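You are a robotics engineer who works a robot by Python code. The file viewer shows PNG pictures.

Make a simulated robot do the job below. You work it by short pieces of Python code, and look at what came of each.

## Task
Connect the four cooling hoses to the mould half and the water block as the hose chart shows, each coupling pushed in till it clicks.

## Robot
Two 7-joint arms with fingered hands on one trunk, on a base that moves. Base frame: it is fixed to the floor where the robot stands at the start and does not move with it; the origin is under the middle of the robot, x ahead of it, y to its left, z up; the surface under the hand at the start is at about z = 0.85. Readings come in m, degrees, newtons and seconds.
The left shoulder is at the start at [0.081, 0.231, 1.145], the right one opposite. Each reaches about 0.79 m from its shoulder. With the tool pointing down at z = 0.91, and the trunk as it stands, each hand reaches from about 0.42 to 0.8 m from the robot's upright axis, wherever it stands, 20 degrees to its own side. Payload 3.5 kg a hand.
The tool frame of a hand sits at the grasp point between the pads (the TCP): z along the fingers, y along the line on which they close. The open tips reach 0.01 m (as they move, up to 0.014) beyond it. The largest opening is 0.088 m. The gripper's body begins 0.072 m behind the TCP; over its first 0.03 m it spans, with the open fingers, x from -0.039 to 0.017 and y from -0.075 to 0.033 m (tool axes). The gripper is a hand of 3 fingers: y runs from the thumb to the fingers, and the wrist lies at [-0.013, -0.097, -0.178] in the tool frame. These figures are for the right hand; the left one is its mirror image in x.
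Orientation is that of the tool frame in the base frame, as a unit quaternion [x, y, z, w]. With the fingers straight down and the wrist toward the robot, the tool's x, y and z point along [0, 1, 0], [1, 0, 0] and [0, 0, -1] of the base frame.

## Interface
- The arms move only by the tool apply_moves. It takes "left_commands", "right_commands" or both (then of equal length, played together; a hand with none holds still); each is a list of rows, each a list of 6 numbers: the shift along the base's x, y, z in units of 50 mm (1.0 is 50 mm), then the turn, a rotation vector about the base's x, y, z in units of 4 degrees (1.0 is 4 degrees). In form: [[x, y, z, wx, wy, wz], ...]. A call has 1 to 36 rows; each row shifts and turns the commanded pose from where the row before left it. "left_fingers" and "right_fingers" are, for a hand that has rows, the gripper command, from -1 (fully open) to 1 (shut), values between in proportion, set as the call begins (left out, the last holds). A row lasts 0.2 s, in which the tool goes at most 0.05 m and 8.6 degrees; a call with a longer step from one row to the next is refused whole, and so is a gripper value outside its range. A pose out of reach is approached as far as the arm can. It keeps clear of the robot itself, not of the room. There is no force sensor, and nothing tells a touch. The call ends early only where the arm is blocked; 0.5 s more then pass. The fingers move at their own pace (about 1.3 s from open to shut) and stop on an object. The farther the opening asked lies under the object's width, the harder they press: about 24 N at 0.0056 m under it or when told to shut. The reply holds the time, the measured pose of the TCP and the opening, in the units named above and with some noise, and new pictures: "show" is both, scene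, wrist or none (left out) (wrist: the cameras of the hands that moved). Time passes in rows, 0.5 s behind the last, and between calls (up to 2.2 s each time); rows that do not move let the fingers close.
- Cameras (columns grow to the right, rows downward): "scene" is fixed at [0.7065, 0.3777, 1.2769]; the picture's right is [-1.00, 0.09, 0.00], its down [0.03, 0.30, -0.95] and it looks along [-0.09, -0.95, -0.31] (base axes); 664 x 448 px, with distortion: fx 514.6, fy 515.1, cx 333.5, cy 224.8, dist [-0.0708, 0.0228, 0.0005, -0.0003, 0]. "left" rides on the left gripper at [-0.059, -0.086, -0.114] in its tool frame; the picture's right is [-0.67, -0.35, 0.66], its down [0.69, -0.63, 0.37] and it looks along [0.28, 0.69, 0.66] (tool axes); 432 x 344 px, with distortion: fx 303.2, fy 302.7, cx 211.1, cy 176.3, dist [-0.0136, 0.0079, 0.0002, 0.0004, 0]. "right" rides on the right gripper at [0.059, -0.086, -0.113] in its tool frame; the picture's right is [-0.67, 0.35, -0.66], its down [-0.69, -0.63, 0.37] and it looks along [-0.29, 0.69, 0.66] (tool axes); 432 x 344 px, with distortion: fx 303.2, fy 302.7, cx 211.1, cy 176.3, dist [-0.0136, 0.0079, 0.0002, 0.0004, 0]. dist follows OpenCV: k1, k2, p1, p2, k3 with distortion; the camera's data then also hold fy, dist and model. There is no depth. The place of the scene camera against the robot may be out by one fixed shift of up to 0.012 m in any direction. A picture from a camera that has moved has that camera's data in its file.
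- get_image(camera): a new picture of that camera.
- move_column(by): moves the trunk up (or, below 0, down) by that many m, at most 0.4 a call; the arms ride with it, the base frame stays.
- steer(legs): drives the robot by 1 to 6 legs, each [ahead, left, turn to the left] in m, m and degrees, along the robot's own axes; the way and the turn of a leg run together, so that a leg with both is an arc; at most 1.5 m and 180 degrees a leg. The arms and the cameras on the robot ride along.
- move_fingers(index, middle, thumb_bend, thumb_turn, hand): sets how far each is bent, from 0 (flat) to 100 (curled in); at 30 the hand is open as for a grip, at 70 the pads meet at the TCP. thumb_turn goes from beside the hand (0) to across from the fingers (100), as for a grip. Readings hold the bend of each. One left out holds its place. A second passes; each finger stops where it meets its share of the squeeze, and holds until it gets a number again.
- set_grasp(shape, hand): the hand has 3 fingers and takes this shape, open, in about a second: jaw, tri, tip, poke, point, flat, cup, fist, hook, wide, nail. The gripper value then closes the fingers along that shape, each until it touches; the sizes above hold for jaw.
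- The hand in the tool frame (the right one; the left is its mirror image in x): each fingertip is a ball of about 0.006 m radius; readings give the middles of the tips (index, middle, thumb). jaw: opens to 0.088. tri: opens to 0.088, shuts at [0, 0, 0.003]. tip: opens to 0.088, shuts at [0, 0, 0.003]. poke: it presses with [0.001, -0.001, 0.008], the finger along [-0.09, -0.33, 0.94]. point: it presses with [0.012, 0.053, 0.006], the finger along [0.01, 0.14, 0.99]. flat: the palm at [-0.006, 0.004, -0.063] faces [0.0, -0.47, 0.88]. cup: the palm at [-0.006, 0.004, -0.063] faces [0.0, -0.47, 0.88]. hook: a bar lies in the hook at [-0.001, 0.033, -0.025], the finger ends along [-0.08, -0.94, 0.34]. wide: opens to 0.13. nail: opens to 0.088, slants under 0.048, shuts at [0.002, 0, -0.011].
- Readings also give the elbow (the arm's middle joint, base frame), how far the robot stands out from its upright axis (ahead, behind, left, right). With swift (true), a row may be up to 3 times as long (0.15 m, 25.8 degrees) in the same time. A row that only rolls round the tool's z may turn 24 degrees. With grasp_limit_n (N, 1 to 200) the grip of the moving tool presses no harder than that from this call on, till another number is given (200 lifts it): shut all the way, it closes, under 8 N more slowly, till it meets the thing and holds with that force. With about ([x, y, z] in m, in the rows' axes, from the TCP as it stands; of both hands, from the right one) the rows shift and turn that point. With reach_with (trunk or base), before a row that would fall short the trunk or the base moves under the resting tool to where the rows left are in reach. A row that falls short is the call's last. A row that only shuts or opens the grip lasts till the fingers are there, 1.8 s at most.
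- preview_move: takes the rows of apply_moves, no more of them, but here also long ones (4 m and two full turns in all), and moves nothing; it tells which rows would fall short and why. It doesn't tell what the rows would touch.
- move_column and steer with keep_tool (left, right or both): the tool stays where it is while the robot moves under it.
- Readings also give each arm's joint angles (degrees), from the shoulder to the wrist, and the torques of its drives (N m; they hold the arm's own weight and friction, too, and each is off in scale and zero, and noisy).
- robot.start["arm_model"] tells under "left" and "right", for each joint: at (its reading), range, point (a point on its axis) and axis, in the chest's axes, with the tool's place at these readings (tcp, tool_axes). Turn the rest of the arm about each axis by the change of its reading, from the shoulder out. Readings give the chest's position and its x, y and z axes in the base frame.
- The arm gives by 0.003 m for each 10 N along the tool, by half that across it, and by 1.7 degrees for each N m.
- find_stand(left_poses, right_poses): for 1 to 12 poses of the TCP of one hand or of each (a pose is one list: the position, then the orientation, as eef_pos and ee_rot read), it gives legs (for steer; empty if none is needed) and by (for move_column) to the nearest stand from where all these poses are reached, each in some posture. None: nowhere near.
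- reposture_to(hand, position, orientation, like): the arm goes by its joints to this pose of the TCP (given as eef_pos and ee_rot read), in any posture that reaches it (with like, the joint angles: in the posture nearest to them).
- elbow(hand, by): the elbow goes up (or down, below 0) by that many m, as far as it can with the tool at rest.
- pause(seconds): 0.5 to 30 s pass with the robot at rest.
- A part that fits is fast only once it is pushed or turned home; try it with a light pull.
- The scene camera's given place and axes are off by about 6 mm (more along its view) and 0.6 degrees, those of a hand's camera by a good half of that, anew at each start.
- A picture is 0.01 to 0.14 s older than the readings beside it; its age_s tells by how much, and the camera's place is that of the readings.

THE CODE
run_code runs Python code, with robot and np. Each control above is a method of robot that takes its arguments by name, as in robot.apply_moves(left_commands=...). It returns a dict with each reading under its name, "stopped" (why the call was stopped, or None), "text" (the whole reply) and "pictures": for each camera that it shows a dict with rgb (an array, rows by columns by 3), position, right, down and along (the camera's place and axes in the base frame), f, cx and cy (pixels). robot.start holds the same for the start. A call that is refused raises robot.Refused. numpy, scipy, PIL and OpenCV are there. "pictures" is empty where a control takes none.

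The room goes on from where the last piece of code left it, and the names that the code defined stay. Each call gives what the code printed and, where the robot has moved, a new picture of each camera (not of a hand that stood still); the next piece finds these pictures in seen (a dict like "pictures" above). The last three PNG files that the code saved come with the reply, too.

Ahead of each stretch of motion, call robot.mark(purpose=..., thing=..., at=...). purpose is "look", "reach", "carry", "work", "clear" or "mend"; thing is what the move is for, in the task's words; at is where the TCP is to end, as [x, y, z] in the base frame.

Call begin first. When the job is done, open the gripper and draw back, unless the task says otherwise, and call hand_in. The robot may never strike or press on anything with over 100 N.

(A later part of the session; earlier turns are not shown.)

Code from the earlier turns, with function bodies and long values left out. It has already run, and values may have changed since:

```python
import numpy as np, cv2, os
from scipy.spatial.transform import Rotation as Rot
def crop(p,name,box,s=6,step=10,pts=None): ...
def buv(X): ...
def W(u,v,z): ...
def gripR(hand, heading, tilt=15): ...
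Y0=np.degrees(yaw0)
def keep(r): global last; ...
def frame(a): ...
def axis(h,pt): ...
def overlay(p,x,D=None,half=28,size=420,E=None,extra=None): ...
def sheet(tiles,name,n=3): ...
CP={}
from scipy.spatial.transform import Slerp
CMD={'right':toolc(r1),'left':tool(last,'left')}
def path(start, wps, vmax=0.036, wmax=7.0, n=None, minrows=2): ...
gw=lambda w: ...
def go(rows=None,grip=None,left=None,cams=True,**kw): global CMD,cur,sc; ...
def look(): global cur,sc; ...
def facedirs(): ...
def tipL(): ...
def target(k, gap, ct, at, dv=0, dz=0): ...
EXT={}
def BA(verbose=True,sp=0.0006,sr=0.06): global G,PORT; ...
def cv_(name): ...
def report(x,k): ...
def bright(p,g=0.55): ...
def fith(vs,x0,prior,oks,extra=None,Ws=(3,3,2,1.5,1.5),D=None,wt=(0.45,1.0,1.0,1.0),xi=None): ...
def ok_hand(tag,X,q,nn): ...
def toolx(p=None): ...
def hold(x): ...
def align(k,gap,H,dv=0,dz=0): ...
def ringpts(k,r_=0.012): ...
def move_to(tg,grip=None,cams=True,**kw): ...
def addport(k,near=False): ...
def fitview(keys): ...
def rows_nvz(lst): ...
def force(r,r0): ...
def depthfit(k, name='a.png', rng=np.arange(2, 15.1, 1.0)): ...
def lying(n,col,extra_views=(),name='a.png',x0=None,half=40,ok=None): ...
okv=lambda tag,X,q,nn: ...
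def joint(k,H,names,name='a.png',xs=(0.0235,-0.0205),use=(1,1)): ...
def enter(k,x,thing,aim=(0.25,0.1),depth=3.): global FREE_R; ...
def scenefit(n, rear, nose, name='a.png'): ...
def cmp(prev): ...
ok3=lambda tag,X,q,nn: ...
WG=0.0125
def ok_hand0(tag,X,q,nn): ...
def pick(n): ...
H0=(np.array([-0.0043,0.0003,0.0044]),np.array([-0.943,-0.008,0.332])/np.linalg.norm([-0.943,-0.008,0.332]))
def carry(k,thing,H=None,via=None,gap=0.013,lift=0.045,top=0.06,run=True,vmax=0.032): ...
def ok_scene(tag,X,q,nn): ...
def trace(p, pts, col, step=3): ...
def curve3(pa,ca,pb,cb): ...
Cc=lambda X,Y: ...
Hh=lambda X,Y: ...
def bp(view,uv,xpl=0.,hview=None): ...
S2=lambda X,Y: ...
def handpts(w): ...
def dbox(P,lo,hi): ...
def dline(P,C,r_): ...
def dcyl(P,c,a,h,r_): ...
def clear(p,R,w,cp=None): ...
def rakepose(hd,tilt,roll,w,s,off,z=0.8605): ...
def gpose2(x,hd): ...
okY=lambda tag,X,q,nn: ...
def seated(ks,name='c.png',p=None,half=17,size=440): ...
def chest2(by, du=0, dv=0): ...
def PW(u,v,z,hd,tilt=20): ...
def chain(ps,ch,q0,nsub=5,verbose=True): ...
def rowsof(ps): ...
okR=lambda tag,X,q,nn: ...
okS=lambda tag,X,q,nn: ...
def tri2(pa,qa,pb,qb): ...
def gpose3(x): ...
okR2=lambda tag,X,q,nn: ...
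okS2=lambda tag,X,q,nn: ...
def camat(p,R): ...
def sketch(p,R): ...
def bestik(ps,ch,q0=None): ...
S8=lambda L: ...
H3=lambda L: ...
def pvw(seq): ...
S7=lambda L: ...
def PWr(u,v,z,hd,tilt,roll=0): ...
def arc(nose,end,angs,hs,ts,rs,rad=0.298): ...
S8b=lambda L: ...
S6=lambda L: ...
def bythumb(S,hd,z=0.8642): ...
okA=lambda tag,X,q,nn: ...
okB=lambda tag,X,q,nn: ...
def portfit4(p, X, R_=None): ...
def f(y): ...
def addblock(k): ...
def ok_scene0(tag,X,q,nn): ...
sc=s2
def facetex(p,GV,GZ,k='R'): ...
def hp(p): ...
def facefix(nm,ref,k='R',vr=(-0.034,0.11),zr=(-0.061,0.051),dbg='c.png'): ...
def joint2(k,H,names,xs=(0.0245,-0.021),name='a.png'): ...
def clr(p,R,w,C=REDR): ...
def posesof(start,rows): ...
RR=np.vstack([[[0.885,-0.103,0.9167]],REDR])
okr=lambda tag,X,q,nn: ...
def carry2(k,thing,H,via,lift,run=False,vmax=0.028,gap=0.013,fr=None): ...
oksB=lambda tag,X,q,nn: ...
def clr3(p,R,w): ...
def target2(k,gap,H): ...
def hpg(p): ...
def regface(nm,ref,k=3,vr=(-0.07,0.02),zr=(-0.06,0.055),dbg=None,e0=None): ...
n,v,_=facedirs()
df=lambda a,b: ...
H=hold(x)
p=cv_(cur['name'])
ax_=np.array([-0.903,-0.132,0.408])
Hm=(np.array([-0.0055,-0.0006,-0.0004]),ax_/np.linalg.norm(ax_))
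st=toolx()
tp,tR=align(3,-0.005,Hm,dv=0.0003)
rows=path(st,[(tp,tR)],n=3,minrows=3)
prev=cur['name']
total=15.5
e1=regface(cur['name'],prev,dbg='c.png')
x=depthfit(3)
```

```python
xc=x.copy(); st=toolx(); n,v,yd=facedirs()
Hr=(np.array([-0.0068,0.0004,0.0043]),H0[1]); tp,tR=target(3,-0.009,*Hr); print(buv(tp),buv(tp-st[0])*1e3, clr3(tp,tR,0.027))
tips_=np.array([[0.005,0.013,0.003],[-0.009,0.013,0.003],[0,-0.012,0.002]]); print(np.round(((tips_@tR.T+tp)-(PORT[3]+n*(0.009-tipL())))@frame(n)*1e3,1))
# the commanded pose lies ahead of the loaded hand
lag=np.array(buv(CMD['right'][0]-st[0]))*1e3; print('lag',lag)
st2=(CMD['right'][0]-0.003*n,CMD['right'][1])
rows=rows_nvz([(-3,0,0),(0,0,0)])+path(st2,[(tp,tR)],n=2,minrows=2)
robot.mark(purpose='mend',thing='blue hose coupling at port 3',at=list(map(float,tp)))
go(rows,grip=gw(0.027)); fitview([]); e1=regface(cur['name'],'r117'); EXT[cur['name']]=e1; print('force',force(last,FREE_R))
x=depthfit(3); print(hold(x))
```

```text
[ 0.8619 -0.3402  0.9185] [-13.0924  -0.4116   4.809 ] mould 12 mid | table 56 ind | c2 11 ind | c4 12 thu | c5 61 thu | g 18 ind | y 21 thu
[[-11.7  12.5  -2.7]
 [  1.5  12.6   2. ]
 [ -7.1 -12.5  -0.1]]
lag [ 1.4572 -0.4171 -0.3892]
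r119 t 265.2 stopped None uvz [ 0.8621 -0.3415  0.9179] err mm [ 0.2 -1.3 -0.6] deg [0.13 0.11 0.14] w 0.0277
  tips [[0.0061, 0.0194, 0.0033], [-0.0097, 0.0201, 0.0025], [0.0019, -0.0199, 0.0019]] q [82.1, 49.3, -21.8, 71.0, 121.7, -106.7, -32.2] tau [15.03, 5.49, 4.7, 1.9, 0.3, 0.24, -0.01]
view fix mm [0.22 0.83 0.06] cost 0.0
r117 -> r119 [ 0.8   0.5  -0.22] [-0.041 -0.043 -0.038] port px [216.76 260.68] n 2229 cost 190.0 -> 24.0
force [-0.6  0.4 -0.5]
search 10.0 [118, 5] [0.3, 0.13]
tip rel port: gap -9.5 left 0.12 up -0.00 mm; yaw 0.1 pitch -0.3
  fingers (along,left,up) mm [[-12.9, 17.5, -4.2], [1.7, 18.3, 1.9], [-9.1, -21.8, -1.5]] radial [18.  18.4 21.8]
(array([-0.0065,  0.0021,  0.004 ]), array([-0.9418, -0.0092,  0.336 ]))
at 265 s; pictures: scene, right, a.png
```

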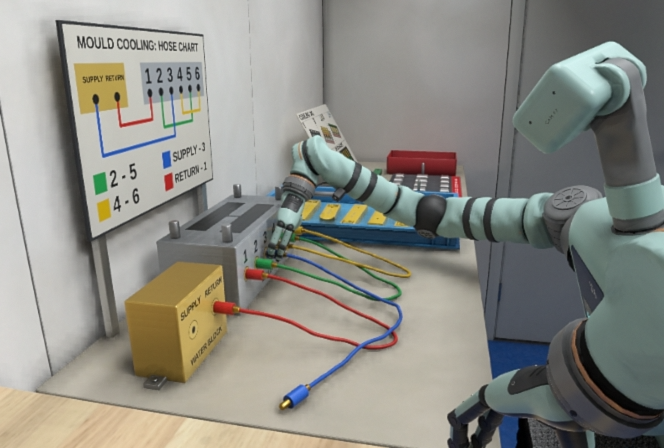

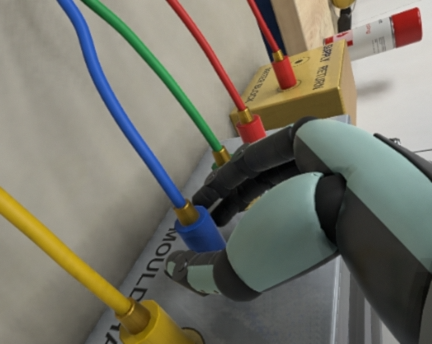

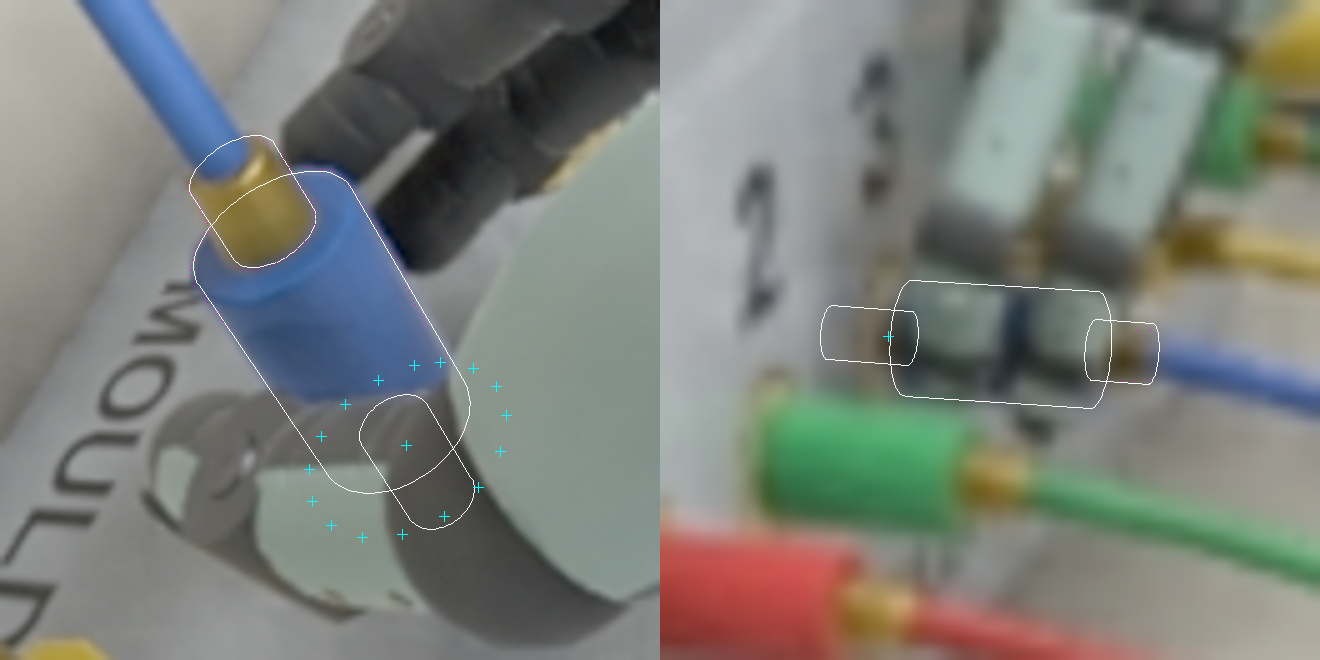

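```python
CMD['right']=toolx()
go(rows_nvz([(0.3,1.2,0.2)]),cams=False)
go([[0]*6],grip=gw(0.011)); FREE_R0=FREE_R; print('force',force(last,FREE_R)); fitview([]); e1=regface(cur['name'],'r119'); EXT[cur['name']]=e1
x=depthfit(3); print(hold(x))
```

```text
moving right 54
r120 t 267.2 stopped None uvz [ 0.8623 -0.3412  0.9175] err mm [-0.7 -0.5 -1.2] deg [ 0.05 -0.14  0.05] w 0.0126
  tips [[0.0095, 0.013, 0.003], [-0.0089, 0.0115, 0.0035], [-0.0007, -0.0135, 0.0017]] q [82.2, 49.1, -21.8, 70.9, 121.5, -106.6, -32.3] tau [14.16, 5.38, 4.2, 2.01, 0.42, 0.0, 0.09]
force [-2.8  0.1 -1.6]
view fix mm [0.48 0.46 0.58] cost 0.0
r119 -> r120 [ 1.63 -0.33  0.84] [-0.039 -0.011 -0.004] port px [215.27 263.08] n 5198 cost 1387.9 -> 394.0
search 10.0 [116, 5] [0.26, 0.66]
tip rel port: gap -8.4 left 0.66 up 0.23 mm; yaw 3.3 pitch -0.9
  fingers (along,left,up) mm [[-14.1, 13.3, -6.1], [3.2, 11.0, -0.1], [-6.3, -13.6, -1.4]] radial [14.6 11.  13.7]
(array([-0.0053, -0.0009,  0.003 ]), array([-0.9364,  0.0466,  0.3479]))
at 267 s; pictures: scene, right, a.png
```

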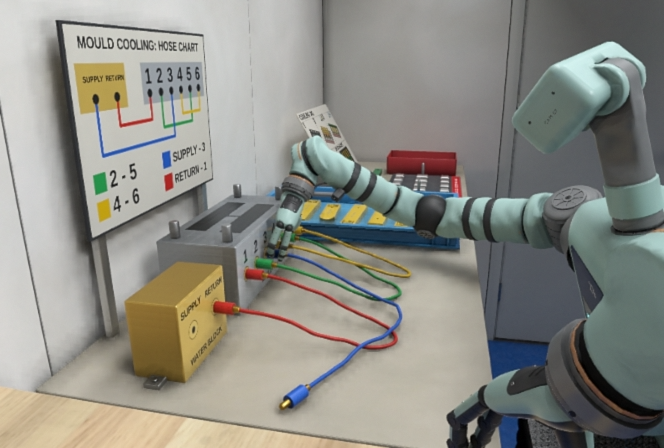

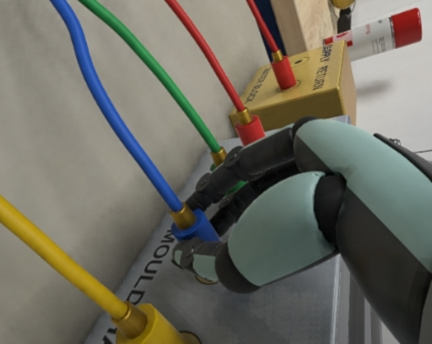

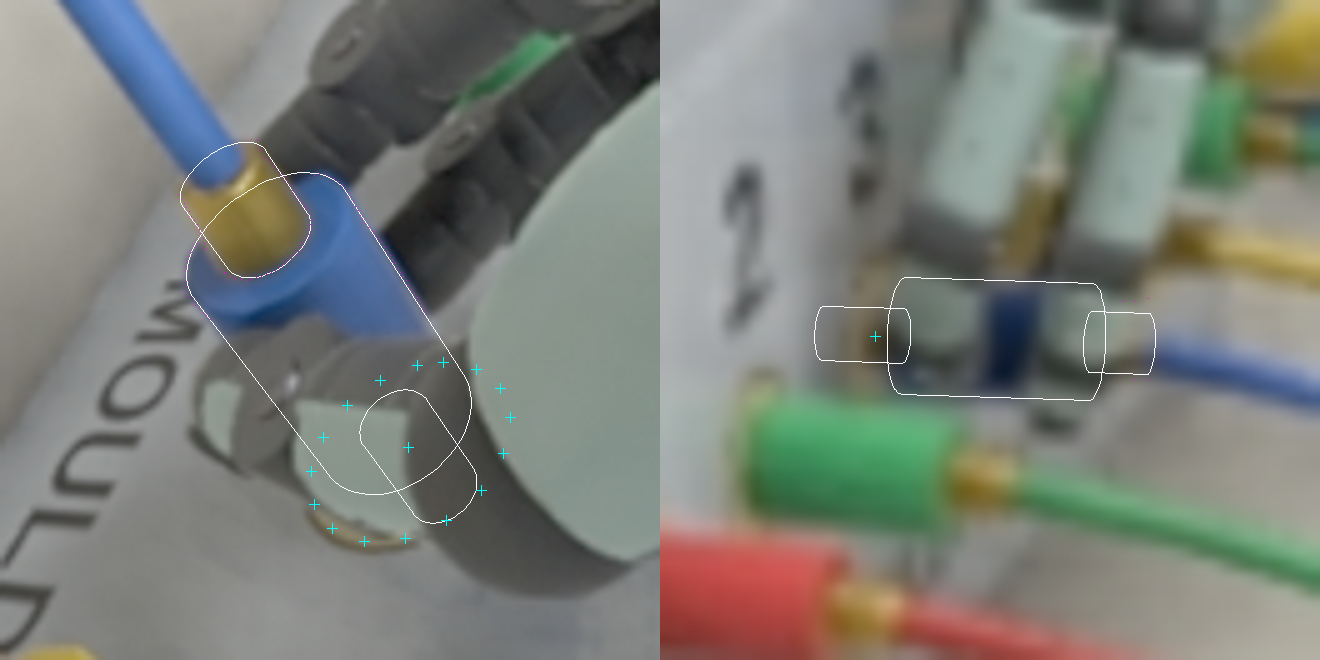

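```python
prev=cur['name']; total=13.5; CMD['right']=toolx()
robot.mark(purpose='work',thing='blue hose coupling at port 3',at=list(map(float,CMD['right'][0]+n*0.008)))
go(rows_nvz([(total*f,0.3*f,-0.3*f) for f in (0.2,0.25,0.25,0.2,0.1)])); print('force',force(last,FREE_R)); fitview([])
e1=regface(cur['name'],'r118',dbg=None); EXT[cur['name']]=e1
x=depthfit(3); seated([2,3,4],name='b.png',half=20,size=440)
```

```text
r121 t 268.9 stopped None uvz [ 0.8724 -0.3388  0.9192] err mm [-4.3  0.9  1. ] deg [-0.02  0.17  0.06] w 0.0145
  tips [[0.0061, 0.012, 0.003], [-0.0089, 0.0115, 0.0035], [0.0043, -0.013, 0.0018]] q [84.3, 47.4, -22.3, 66.1, 120.8, -107.0, -34.4] tau [16.45, 6.34, 4.8, 0.81, -1.61, 1.12, -0.43]
force [16.8  0.5 -1.4]
view fix mm [-0.15  0.73 -0.26] cost 0.0
r118 -> r121 [ 0.68  0.09 -0.47] [ 0.036 -0.041  0.007] port px [205.5  253.84] n 2911 cost 966.4 -> 87.5
search 13.0 [134, 4] [0.2, 0.05]
tip rel port: gap -13.2 left 0.35 up 0.42 mm; yaw -0.2 pitch -0.2
  fingers (along,left,up) mm [[-6.5, 12.5, -2.9], [7.8, 12.2, 1.6], [-4.8, -12.5, -1.2]] radial [12.8 12.3 12.6]
at 269 s; pictures: scene, right, a.png, b.png
```

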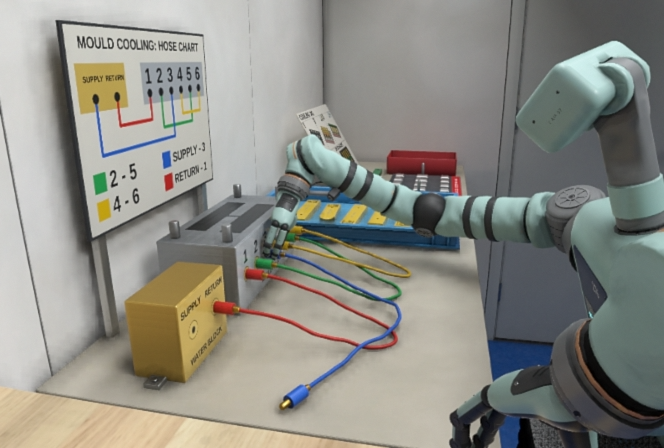

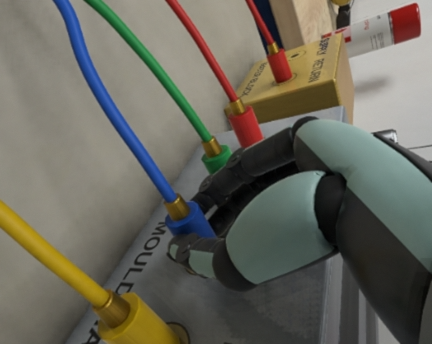

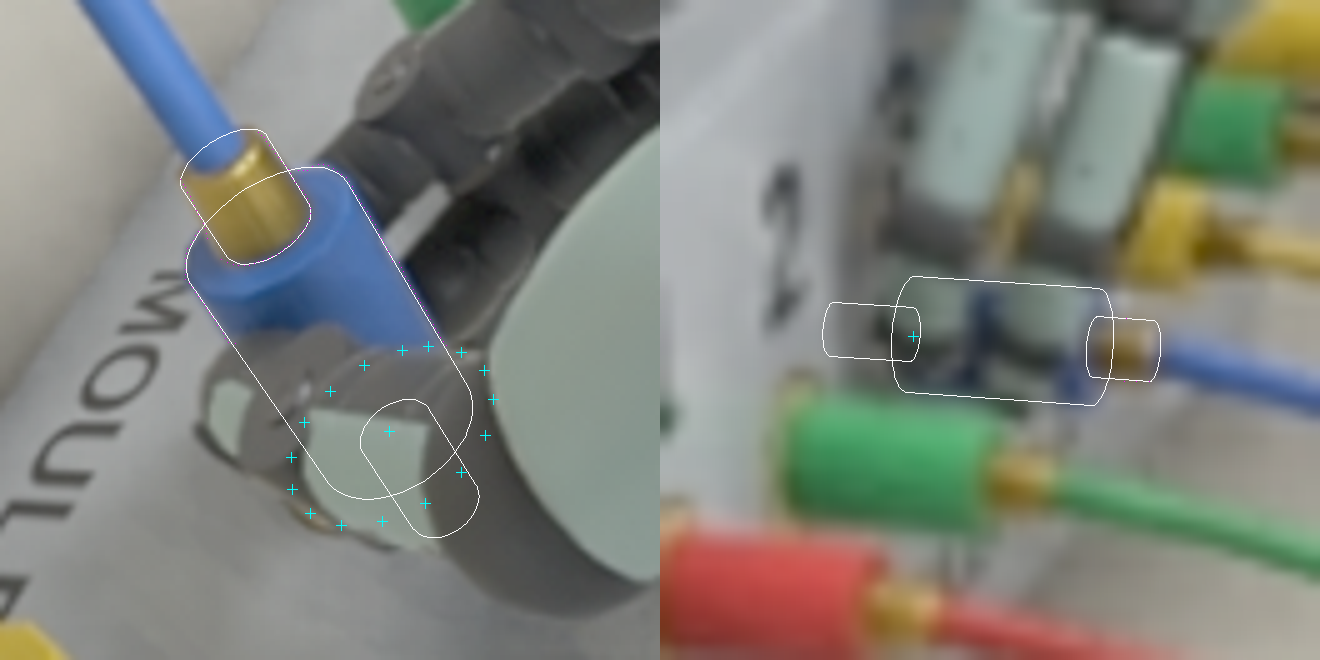

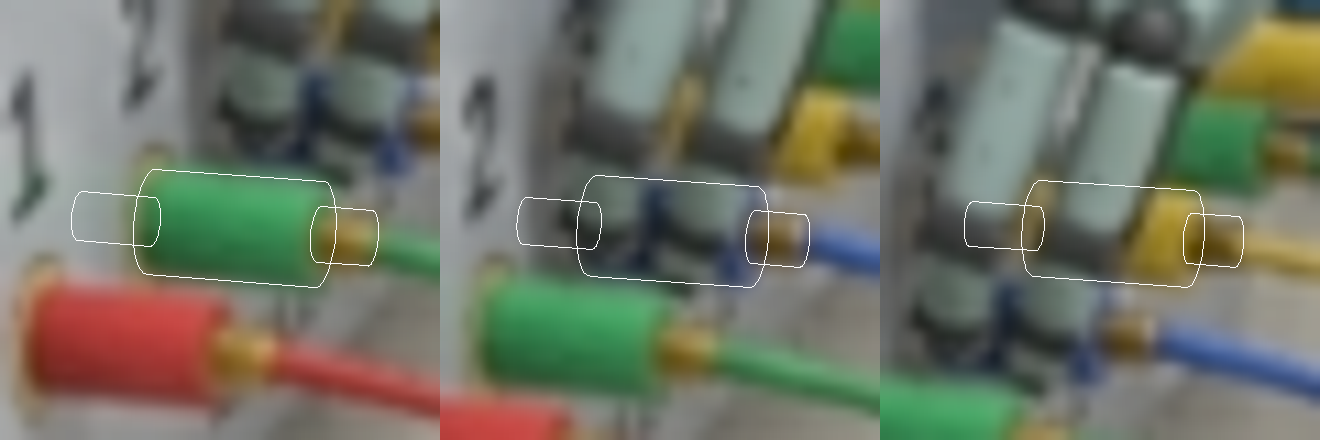

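```python
total=10.
robot.mark(purpose='work',thing='blue hose coupling at port 3',at=list(map(float,toolx()[0]-n*0.005)))
go(rows_nvz([(-total*f,0.0,0.2*f) for f in (0.4,0.4,0.2)])); print('force',force(last,FREE_R)); fitview([])
e1=regface(cur['name'],'r121',dbg=None); EXT[cur['name']]=e1
x=depthfit(3); seated([2,3,4],name='b.png',half=20,size=440)
crop(sc,'c.png',(200,200,480,430),4)
```

```text
r122 t 270.1 stopped None uvz [ 0.8688 -0.3398  0.9181] err mm [ 2.1 -0.2 -0.3] deg [ 0.03  0.04 -0.39] w 0.0138
  tips [[0.0033, 0.0124, 0.0034], [-0.0095, 0.0129, 0.0031], [-0.0018, -0.0128, 0.0017]] q [82.7, 48.8, -22.0, 69.9, 121.0, -106.4, -32.5] tau [13.26, 5.94, 4.09, 2.52, 0.72, -0.12, 0.19]
force [-5.8 -0.1 -1.5]
view fix mm [-0.29 -0.52 -0.03] cost 0.0
r121 -> r122 [ 0.19 -0.92 -0.66] [ 0.033 -0.073 -0.047] port px [211.73 258.12] n 3110 cost 154.8 -> 19.9
search 14.0 [120, 6] [0.14, 0.06]
tip rel port: gap -13.0 left 0.87 up 0.48 mm; yaw 2.5 pitch 0.9
  fingers (along,left,up) mm [[-6.6, 13.0, -2.9], [5.5, 13.0, 1.5], [-3.3, -12.3, 0.3]] radial [13.3 13.1 12.3]
at 270 s; pictures: scene, right, a.png, b.png, c.png
```

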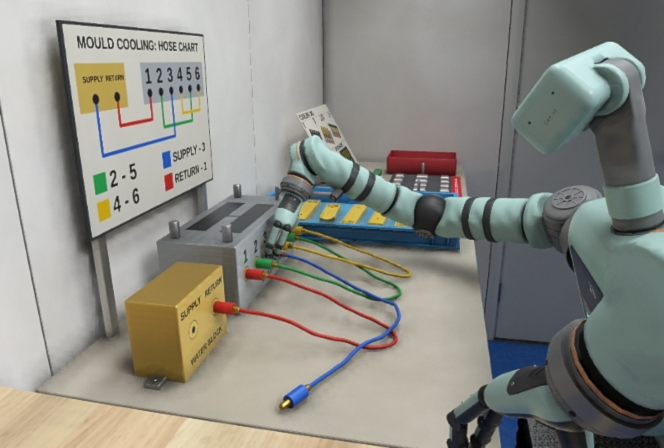

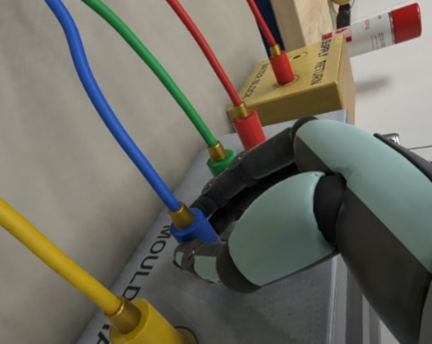

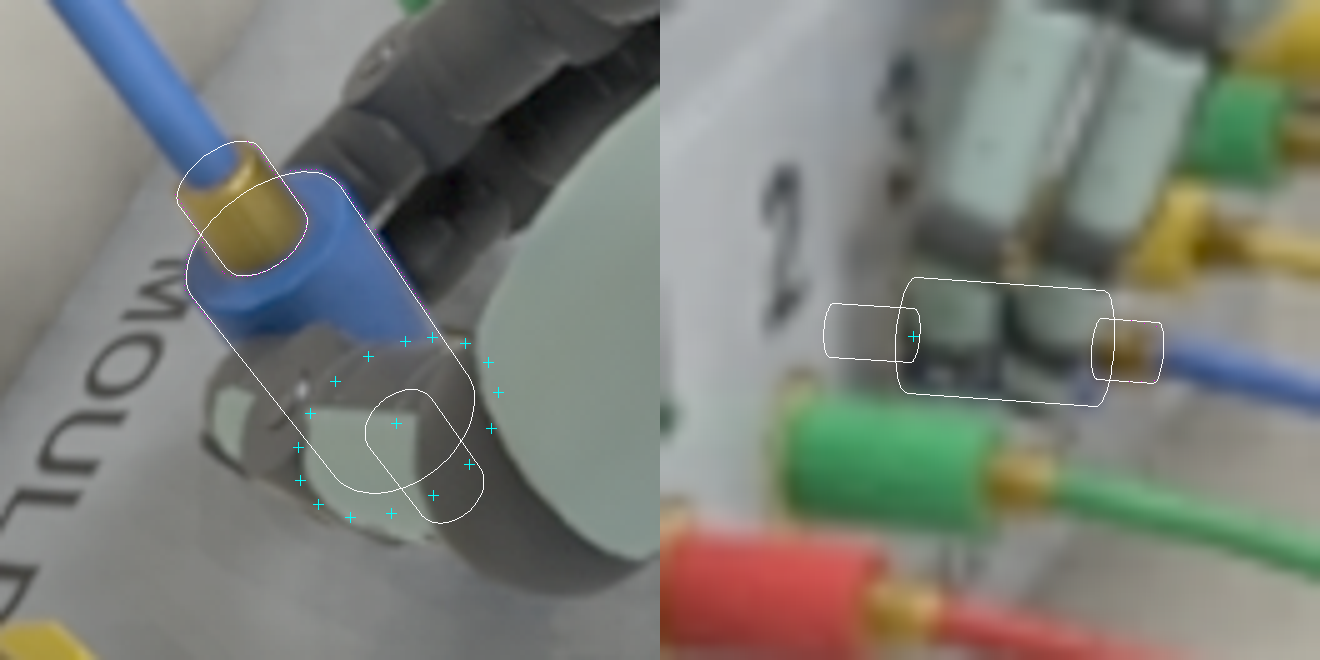

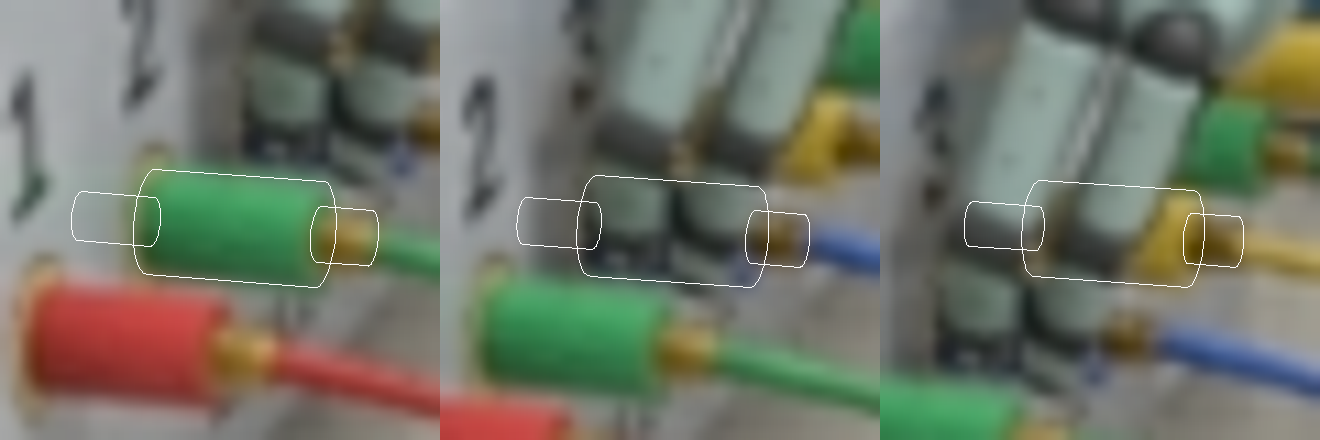

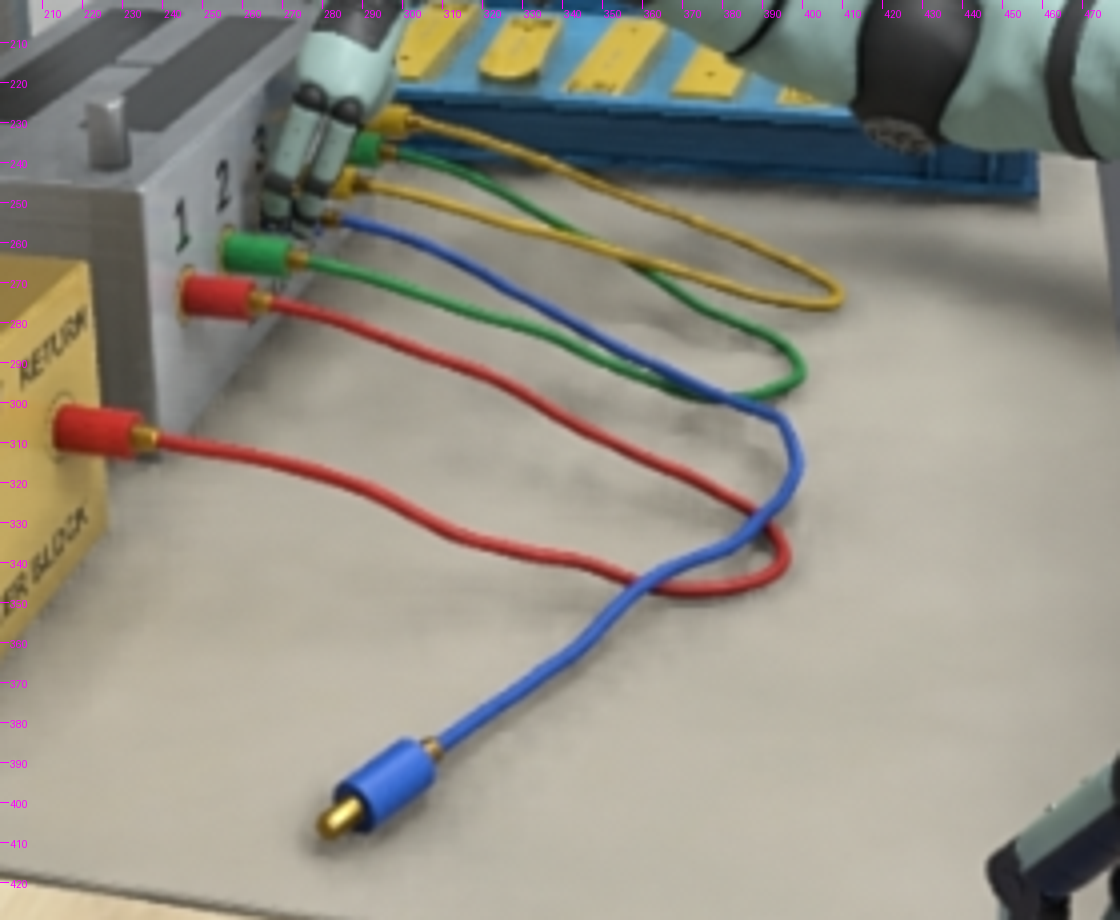

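```python
x0,x=scenefit('B2',(305,388),(288,401),'a.png'); CP['B2']=x
def gposeT(x,tilt,z,co=0.0055):
    a=axis(x[3],0); p=x[:3]-co*a; return np.array([p[0],p[1],z]),gripR('right',np.degrees(x[3]),tilt)
st=toolx()
for tl in (20,15):
    gp,gR=gposeT(x,tl,0.862); mid=Slerp([0,1],Rot.from_matrix([st[1],gR]))
    wps=[(st[0]+[0,0,0.04]-0.02*n,st[1]),(W(0.78,-0.2,0.965),mid(0.45).as_matrix()),(gp+[0,0,0.07],gR),(gp,gR)]
    rows=path(st,wps); print(tl,len(rows),robot.preview_move(right_commands=rows)['text'][:600])
```

```text
B2 picked [0.7282 0.0121 0.8608] 65.4 fit [0.7287 0.0155 0.8608] 64.4 [91] [0.09]
20 16 every row is in reach
right fingertips at the last pose, as now bent (base frame): [[0.685, -0.2, 0.857], [0.692, -0.191, 0.862], [0.706, -0.214, 0.86]]
15 16 every row is in reach
right fingertips at the last pose, as now bent (base frame): [[0.684, -0.201, 0.857], [0.692, -0.191, 0.861], [0.706, -0.214, 0.86]]
at 270 s; pictures: scene, a.png
```

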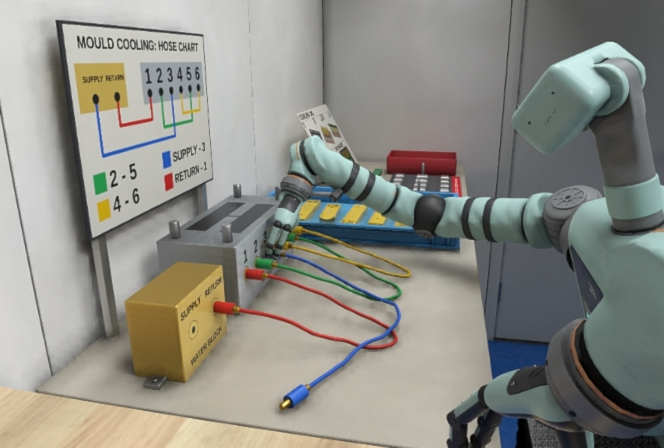

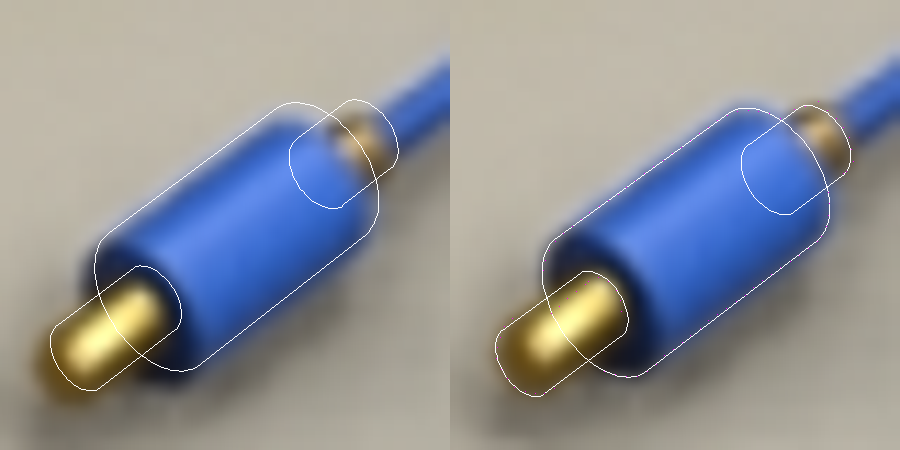

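```python
n,v,_=facedirs(); st=(CMD['right'][0],CMD['right'][1]); p_,R_=toolx(); st=(p_-0.0015*n,R_)
gp,gR=gposeT(CP['B2'],20,0.862); mid=Slerp([0,1],Rot.from_matrix([R_,gR])); hover=0.03
wps=[(p_+[0,0,0.035]-0.014*n,R_),(W(0.815,-0.27,0.968),mid(0.18).as_matrix()),(W(0.755,-0.10,0.965),mid(0.65).as_matrix()),(gp+[0,0,hover+0.03],gR),(gp+[0,0,hover],gR)]
rowsB=path(st,wps,vmax=0.036)
for q_,Rq in posesof(st,rowsB)+[(gp,gR)]:
    c=clear(q_,Rq,0.032); print(buv(q_),'red',clr(q_,Rq,0.032,RR),'|',c['block'],c['pin'],clr3(q_,Rq,0.030)[:70])
Hn=(np.array([-0.0048,0.0005,0.003]),H0[1]); tp,tR=target('S',0.008,*Hn)
full=rowsof([(gp+[0,0,hover+0.03],gR)]) if False else None
seq=[wps[0],wps[1],wps[2],wps[3],(gp,gR),(gp+[0,0,0.05],gR),(W(0.78,-0.01,0.935),Slerp([0,1],Rot.from_matrix([gR,tR]))(0.7).as_matrix()),(tp-0.02*n,tR),(tp,tR),(tp+0.021*n,tR),(tp+0.032*n,tR)]
rr=[];s=st
for w_ in seq:
    rr.append(list(np.r_[(w_[0]-s[0])/0.05,np.degrees(Rot.from_matrix(w_[1]@s[1].T).as_rotvec())/4])); s=w_
print(robot.preview_move(right_commands=rr)['text'])
```

```text
[ 0.8623 -0.3404  0.9318] red 194 index | 158 middle 83 middle mould 11 mid | table 69 ind | c2 16 ind | c4 18 thu | c5 63 thu | g 24
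[ 0.8531 -0.3393  0.9542] red 198 index | 159 middle 85 middle mould 21 mid | table 92 ind | c2 31 ind | c4 33 thu | c5 75 thu | g 38
[ 0.8357 -0.3145  0.9638] red 179 index | 142 middle 80 middle mould 40 mid | table 101 ind | c2 36 mid | c4 60 thu | c5 103 thu | g 
[ 0.8167 -0.2743  0.9679] red 145 middle | 119 middle 80 middle mould 61 mid | table 105 ind | c2 47 thu | c4 100 thu | c5 144 thu | g
[ 0.8034 -0.2397  0.9679] red 116 middle | 106 middle 90 middle mould 73 thu | table 105 ind | c2 59 thu | c4 132 thu | c5 177 thu | g
[ 0.7903 -0.2045  0.9676] red 88 middle | 101 middle 96 thumb mould 84 thu | table 105 ind | c2 85 thu | c4 166 thu | c5 193 cam | g
[ 0.7777 -0.1689  0.967 ] red 65 middle | 105 thumb 107 thumb mould 94 thu | table 104 ind | c2 116 thu | c4 181 cam | c5 209 cam | 
[ 0.7658 -0.1335  0.9661] red 53 middle | 104 thumb 115 flange mould 108 thu | table 104 ind | c2 147 thu | c4 195 cam | c5 228 cam |
[ 0.7546 -0.0988  0.965 ] red 49 thumb | 110 thumb 127 flange mould 124 fla | table 102 ind | c2 161 cam | c4 213 cam | c5 250 cam |
[ 0.7431 -0.0573  0.959 ] red 46 thumb | 119 thumb 136 flange mould 138 fla | table 97 ind | c2 170 cam | c4 237 cam | c5 278 cam | 
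[ 0.7325 -0.0151  0.9458] red 67 thumb | 120 flange 146 cam mould 135 cam | table 83 ind | c2 184 cam | c4 263 cam | c5 308 cam | 
[0.7266 0.0094 0.9271] red 81 thumb | 110 flange 148 cam mould 132 cam | table 65 ind | c2 190 cam | c4 277 cam | c5 324 cam | 
[0.7264 0.0106 0.9048] red 69 cam | 95 flange 145 cam mould 126 cam | table 42 ind | c2 181 cam | c4 271 cam | c5 319 cam | 
[0.7264 0.0106 0.892 ] red 57 cam | 86 flange 145 cam mould 125 cam | table 29 ind | c2 176 cam | c4 268 cam | c5 316 cam | 
[0.7264 0.0106 0.862 ] red 29 cam | 72 flange 147 cam mould 125 cam | table -1 ind | c2 168 cam | c4 263 cam | c5 312 cam | 
every row is in reach
right fingertips at the last pose, as now bent (base frame): [[0.833, -0.279, 0.913], [0.845, -0.281, 0.918], [0.83, -0.304, 0.916]]
at 270 s; pictures: scene
```

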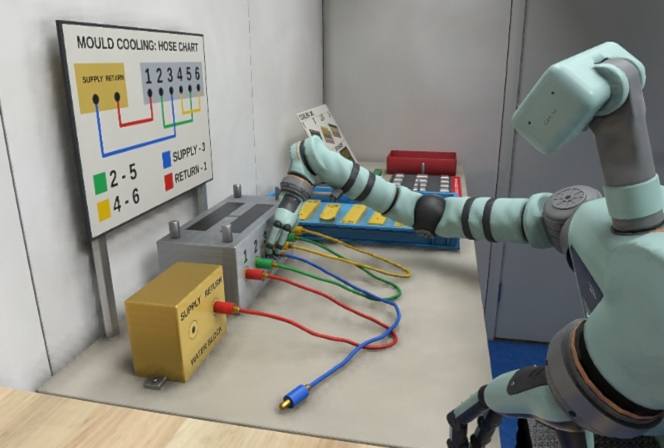

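```python
CMD['right']=st
robot.mark(purpose='clear',thing='blue hose coupling at port 3',at=list(map(float,p_))); go([[0]*6],grip=gw(0.031),cams=False)
robot.mark(purpose='reach',thing='blue hose coupling',at=list(map(float,gp))); go(rowsB)
print('elbow',buv(np.array(last['right_elbow'])))
fitview([]); xs_=CP['B2'].copy(); x=lying('B2','blue',ok=okv,half=50); x=lying('B2','blue',ok=okv,half=50)
seated([1,2,3,4,5,6],name='c.png',half=20,size=440)
```

```text
r123 t 275.4 stopped None uvz [0.7272 0.0109 0.8921] err mm [0.9 0.3 0.1] deg [-0.33 -0.14  0.07] w 0.0311
  tips [[0.0057, 0.0213, 0.0031], [-0.0095, 0.0214, 0.0045], [-0.0005, -0.0218, 0.0025]] q [101.8, 6.2, -35.1, 48.7, 136.3, -122.2, -56.9] tau [15.37, 3.53, 3.71, 2.63, 0.34, 0.25, 0.05]
elbow [ 0.6013 -0.2769  0.9792]
view fix mm [ 0.02 -0.07  0.02] cost 0.0
B2 [0.7287 0.0169 0.8609] heading 63.9 [168] [0.21] moved mm [-0.1  1.4  0.1]
B2 [0.7287 0.0169 0.8609] heading 63.9 [168] [0.21] moved mm [-0.  0. -0.]
at 275 s; pictures: scene, right, a.png, c.png
```

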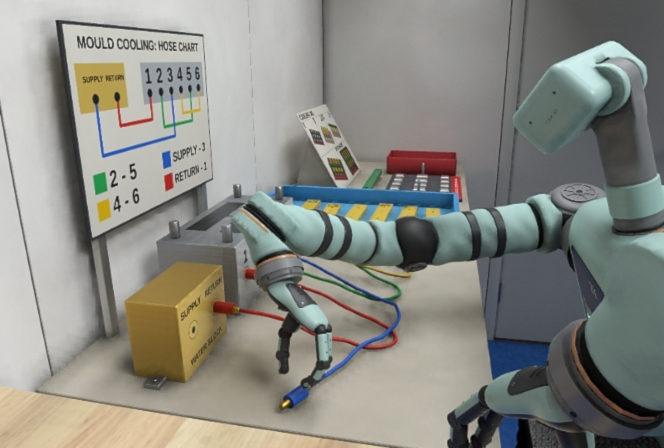

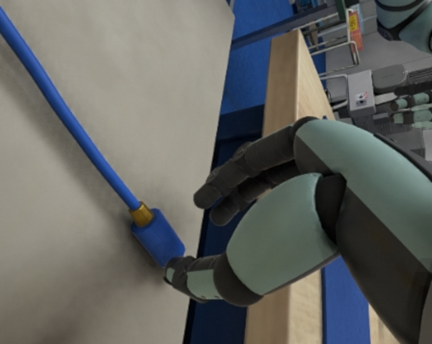

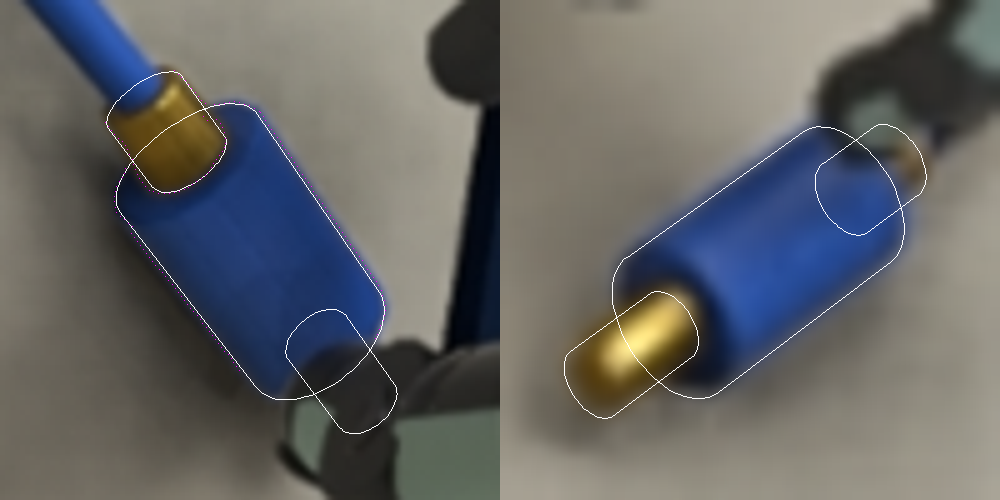

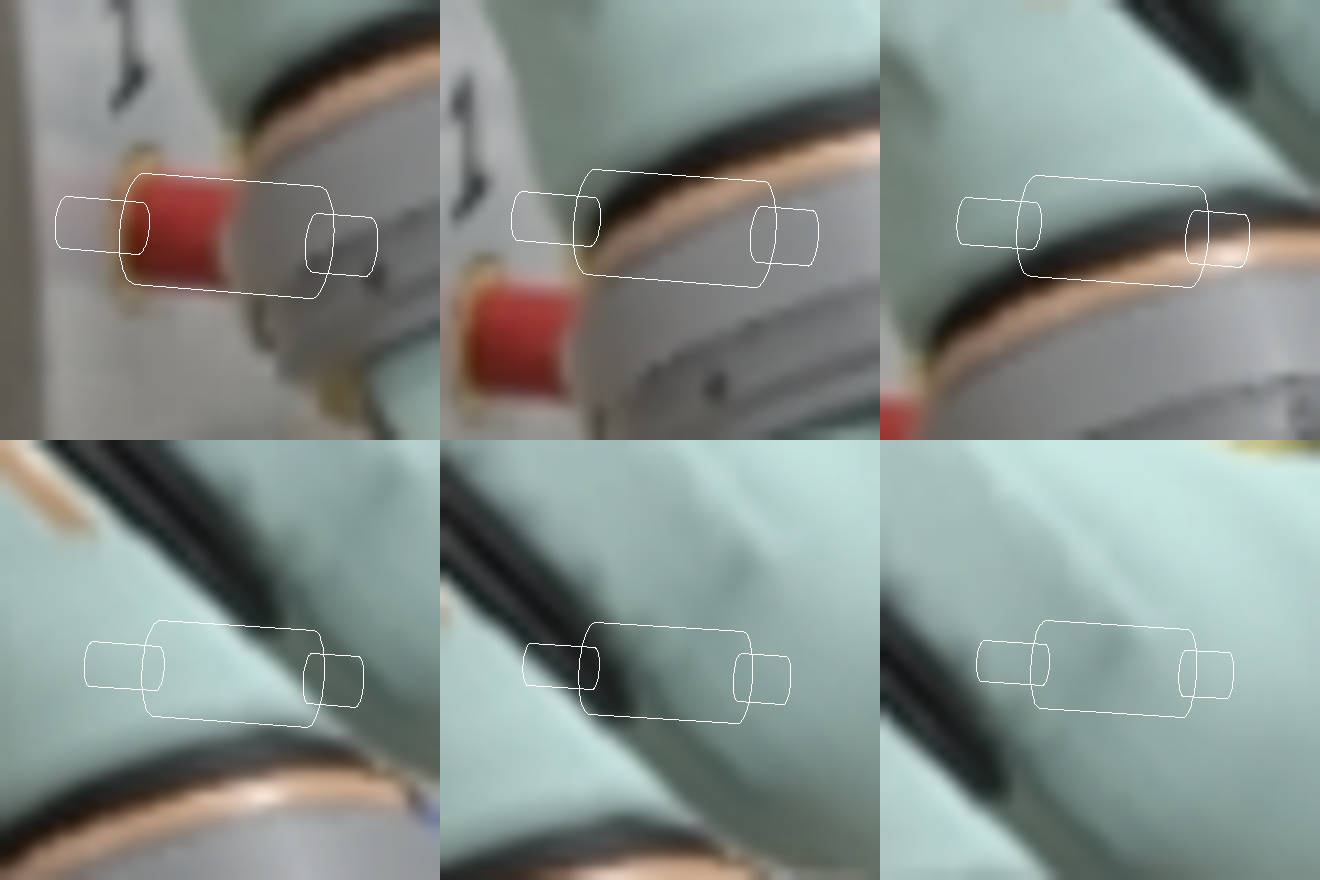

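```python
gp,gR=gposeT(CP['B2'],20,0.8622,co=0.0055); move_to((gp,gR),vmax=0.016); fitview([])
t,R=toolx(); print('off',np.round(R.T@(t-gp)*1e3,1),buv(t))
p=cv_(cur['name']); s_=cv_(sc['name'])
x,i=fith([p,cv_('sc122')],CP['B2'],np.array([.004,.004,.002,.1,.01]),[lambda tag,X,q,nn:tag!='rim' and okv(tag,X,q,nn) and q[1]<240,lambda tag,X,q,nn:tag!='rim'],Ws=(4,3,2,1.5),wt=(.5,.7)); print(buv(x[:3]),np.degrees(x[3])-Y0,np.degrees(x[4]),i['n'],i['med']); report(x,'S'); print(hold(x))
x2,i2=fith([p],CP['B2'],np.array([.004,.004,.0004,.1,.01]),[lambda tag,X,q,nn:tag!='rim' and okv(tag,X,q,nn) and q[1]<240],Ws=(4,3,2,1.5),wt=(.5,)); print(buv(x2[:3]),i2['med']); report(x2,'S'); print(hold(x2))
sheet([overlay(bright(p),x,half=60,size=600,E=i['E'][0]),overlay(s_,x,half=30,size=600)],'a.png',2)
```

```text
r124 t 276.5 stopped None uvz [0.7267 0.0116 0.8626] err mm [ 0.4 -0.4  0.4] deg [0.31 0.02 0.14] w 0.0311
  tips [[0.0057, 0.0213, 0.0031], [-0.0095, 0.0214, 0.0045], [-0.0005, -0.0218, 0.0025]] q [97.6, 5.8, -35.2, 50.9, 132.5, -119.4, -59.2] tau [14.81, 3.17, 3.54, 2.82, 0.2, 0.25, 0.03]
view fix mm [-0.22 -0.98 -0.21] cost 0.0
off [ 0.9 -0.2 -0.8] [0.7259 0.0109 0.8627]
[0.7288 0.0159 0.861 ] 65.07609798483684 -0.2723319595352284 [124, 90] [0.18, 0.12]
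tip rel port: gap 149.8 left 69.71 up -55.89 mm; yaw 65.3 pitch -0.3
  fingers (along,left,up) mm [[-8.7, 21.5, -3.2], [6.0, 21.3, 0.8], [-3.9, -21.7, -0.6]] radial [21.7 21.3 21.7]
(array([-0.0049, -0.0004,  0.0036]), array([-0.9362,  0.0175,  0.3509]))
[0.729  0.0158 0.8611] [0.16]
tip rel port: gap 149.6 left 69.61 up -55.81 mm; yaw 65.3 pitch -0.3
  fingers (along,left,up) mm [[-8.8, 21.7, -3.3], [6.0, 21.5, 0.7], [-3.9, -21.5, -0.7]] radial [21.9 21.5 21.5]
(array([-0.0049, -0.0006,  0.0035]), array([-0.9358,  0.0159,  0.3521]))
at 277 s; pictures: scene, right, a.png
```

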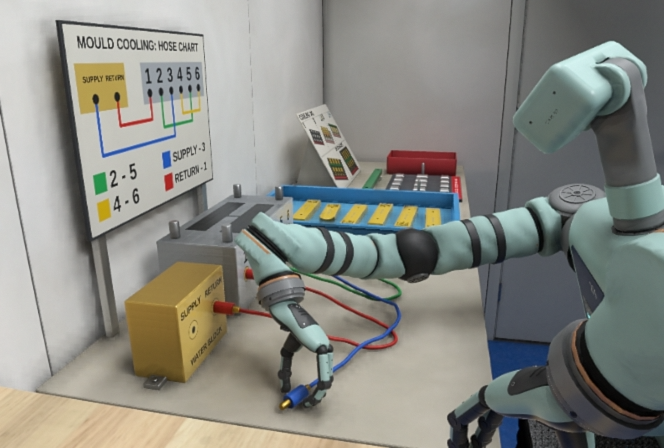

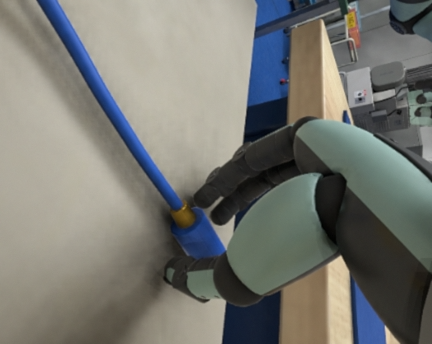

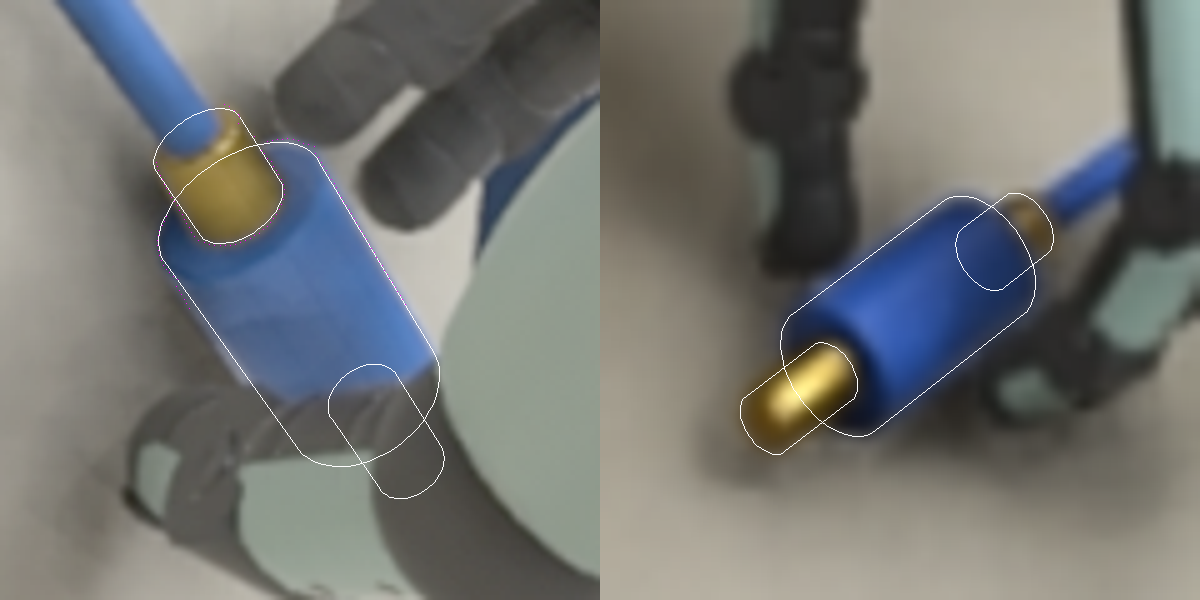

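```python
CMD['right']=toolx(); go([[0,0,-0.0008/0.05,0,0,0]],cams=False); go([[0]*6],grip=gw(WG)); fitview([])
p=cv_(cur['name']); s_=cv_(sc['name'])
x,i=fith([p,s_],x,np.array([.003,.003,.002,.1,.08]),[ok_hand,lambda tag,X,q,nn:tag=='nip' or (tag=='body' and X[0]>0.011)],Ws=(4,3,2,1.5),wt=(.45,.7)); print(buv(x[:3]),np.degrees(x[3])-Y0,np.degrees(x[4]),i['n'],i['med']); report(x,'S'); print(hold(x))
sheet([overlay(bright(p),x,half=60,size=600,E=i['E'][0]),overlay(s_,x,half=30,size=600,E=i['E'][1])],'a.png',2)
```

```text
r125 t 278.6 stopped None uvz [0.7252 0.0107 0.8624] err mm [-0.8 -0.1  0.5] deg [-0.03  0.05 -0.03] w 0.0151
  tips [[0.0043, 0.0121, 0.0031], [-0.01, 0.0113, 0.002], [0.0008, -0.0123, 0.0023]] q [97.4, 5.9, -35.2, 51.1, 132.5, -119.3, -59.2] tau [14.39, 3.14, 3.05, 2.63, 0.04, 0.16, 0.08]
view fix mm [-0.5   0.29 -0.11] cost 0.0
[0.728  0.0152 0.8611] 63.664317310676935 -1.1984946640132565 [124, 39] [0.22, 0.21]
tip rel port: gap 150.1 left 68.72 up -56.23 mm; yaw 63.9 pitch -1.2
  fingers (along,left,up) mm [[-8.3, 12.6, -3.2], [4.6, 11.9, 3.0], [-5.1, -11.8, -1.3]] radial [13.  12.3 11.8]
(array([-0.0047, -0.0001,  0.0027]), array([-0.9309, -0.0068,  0.3651]))
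at 279 s; pictures: scene, right, a.png
```

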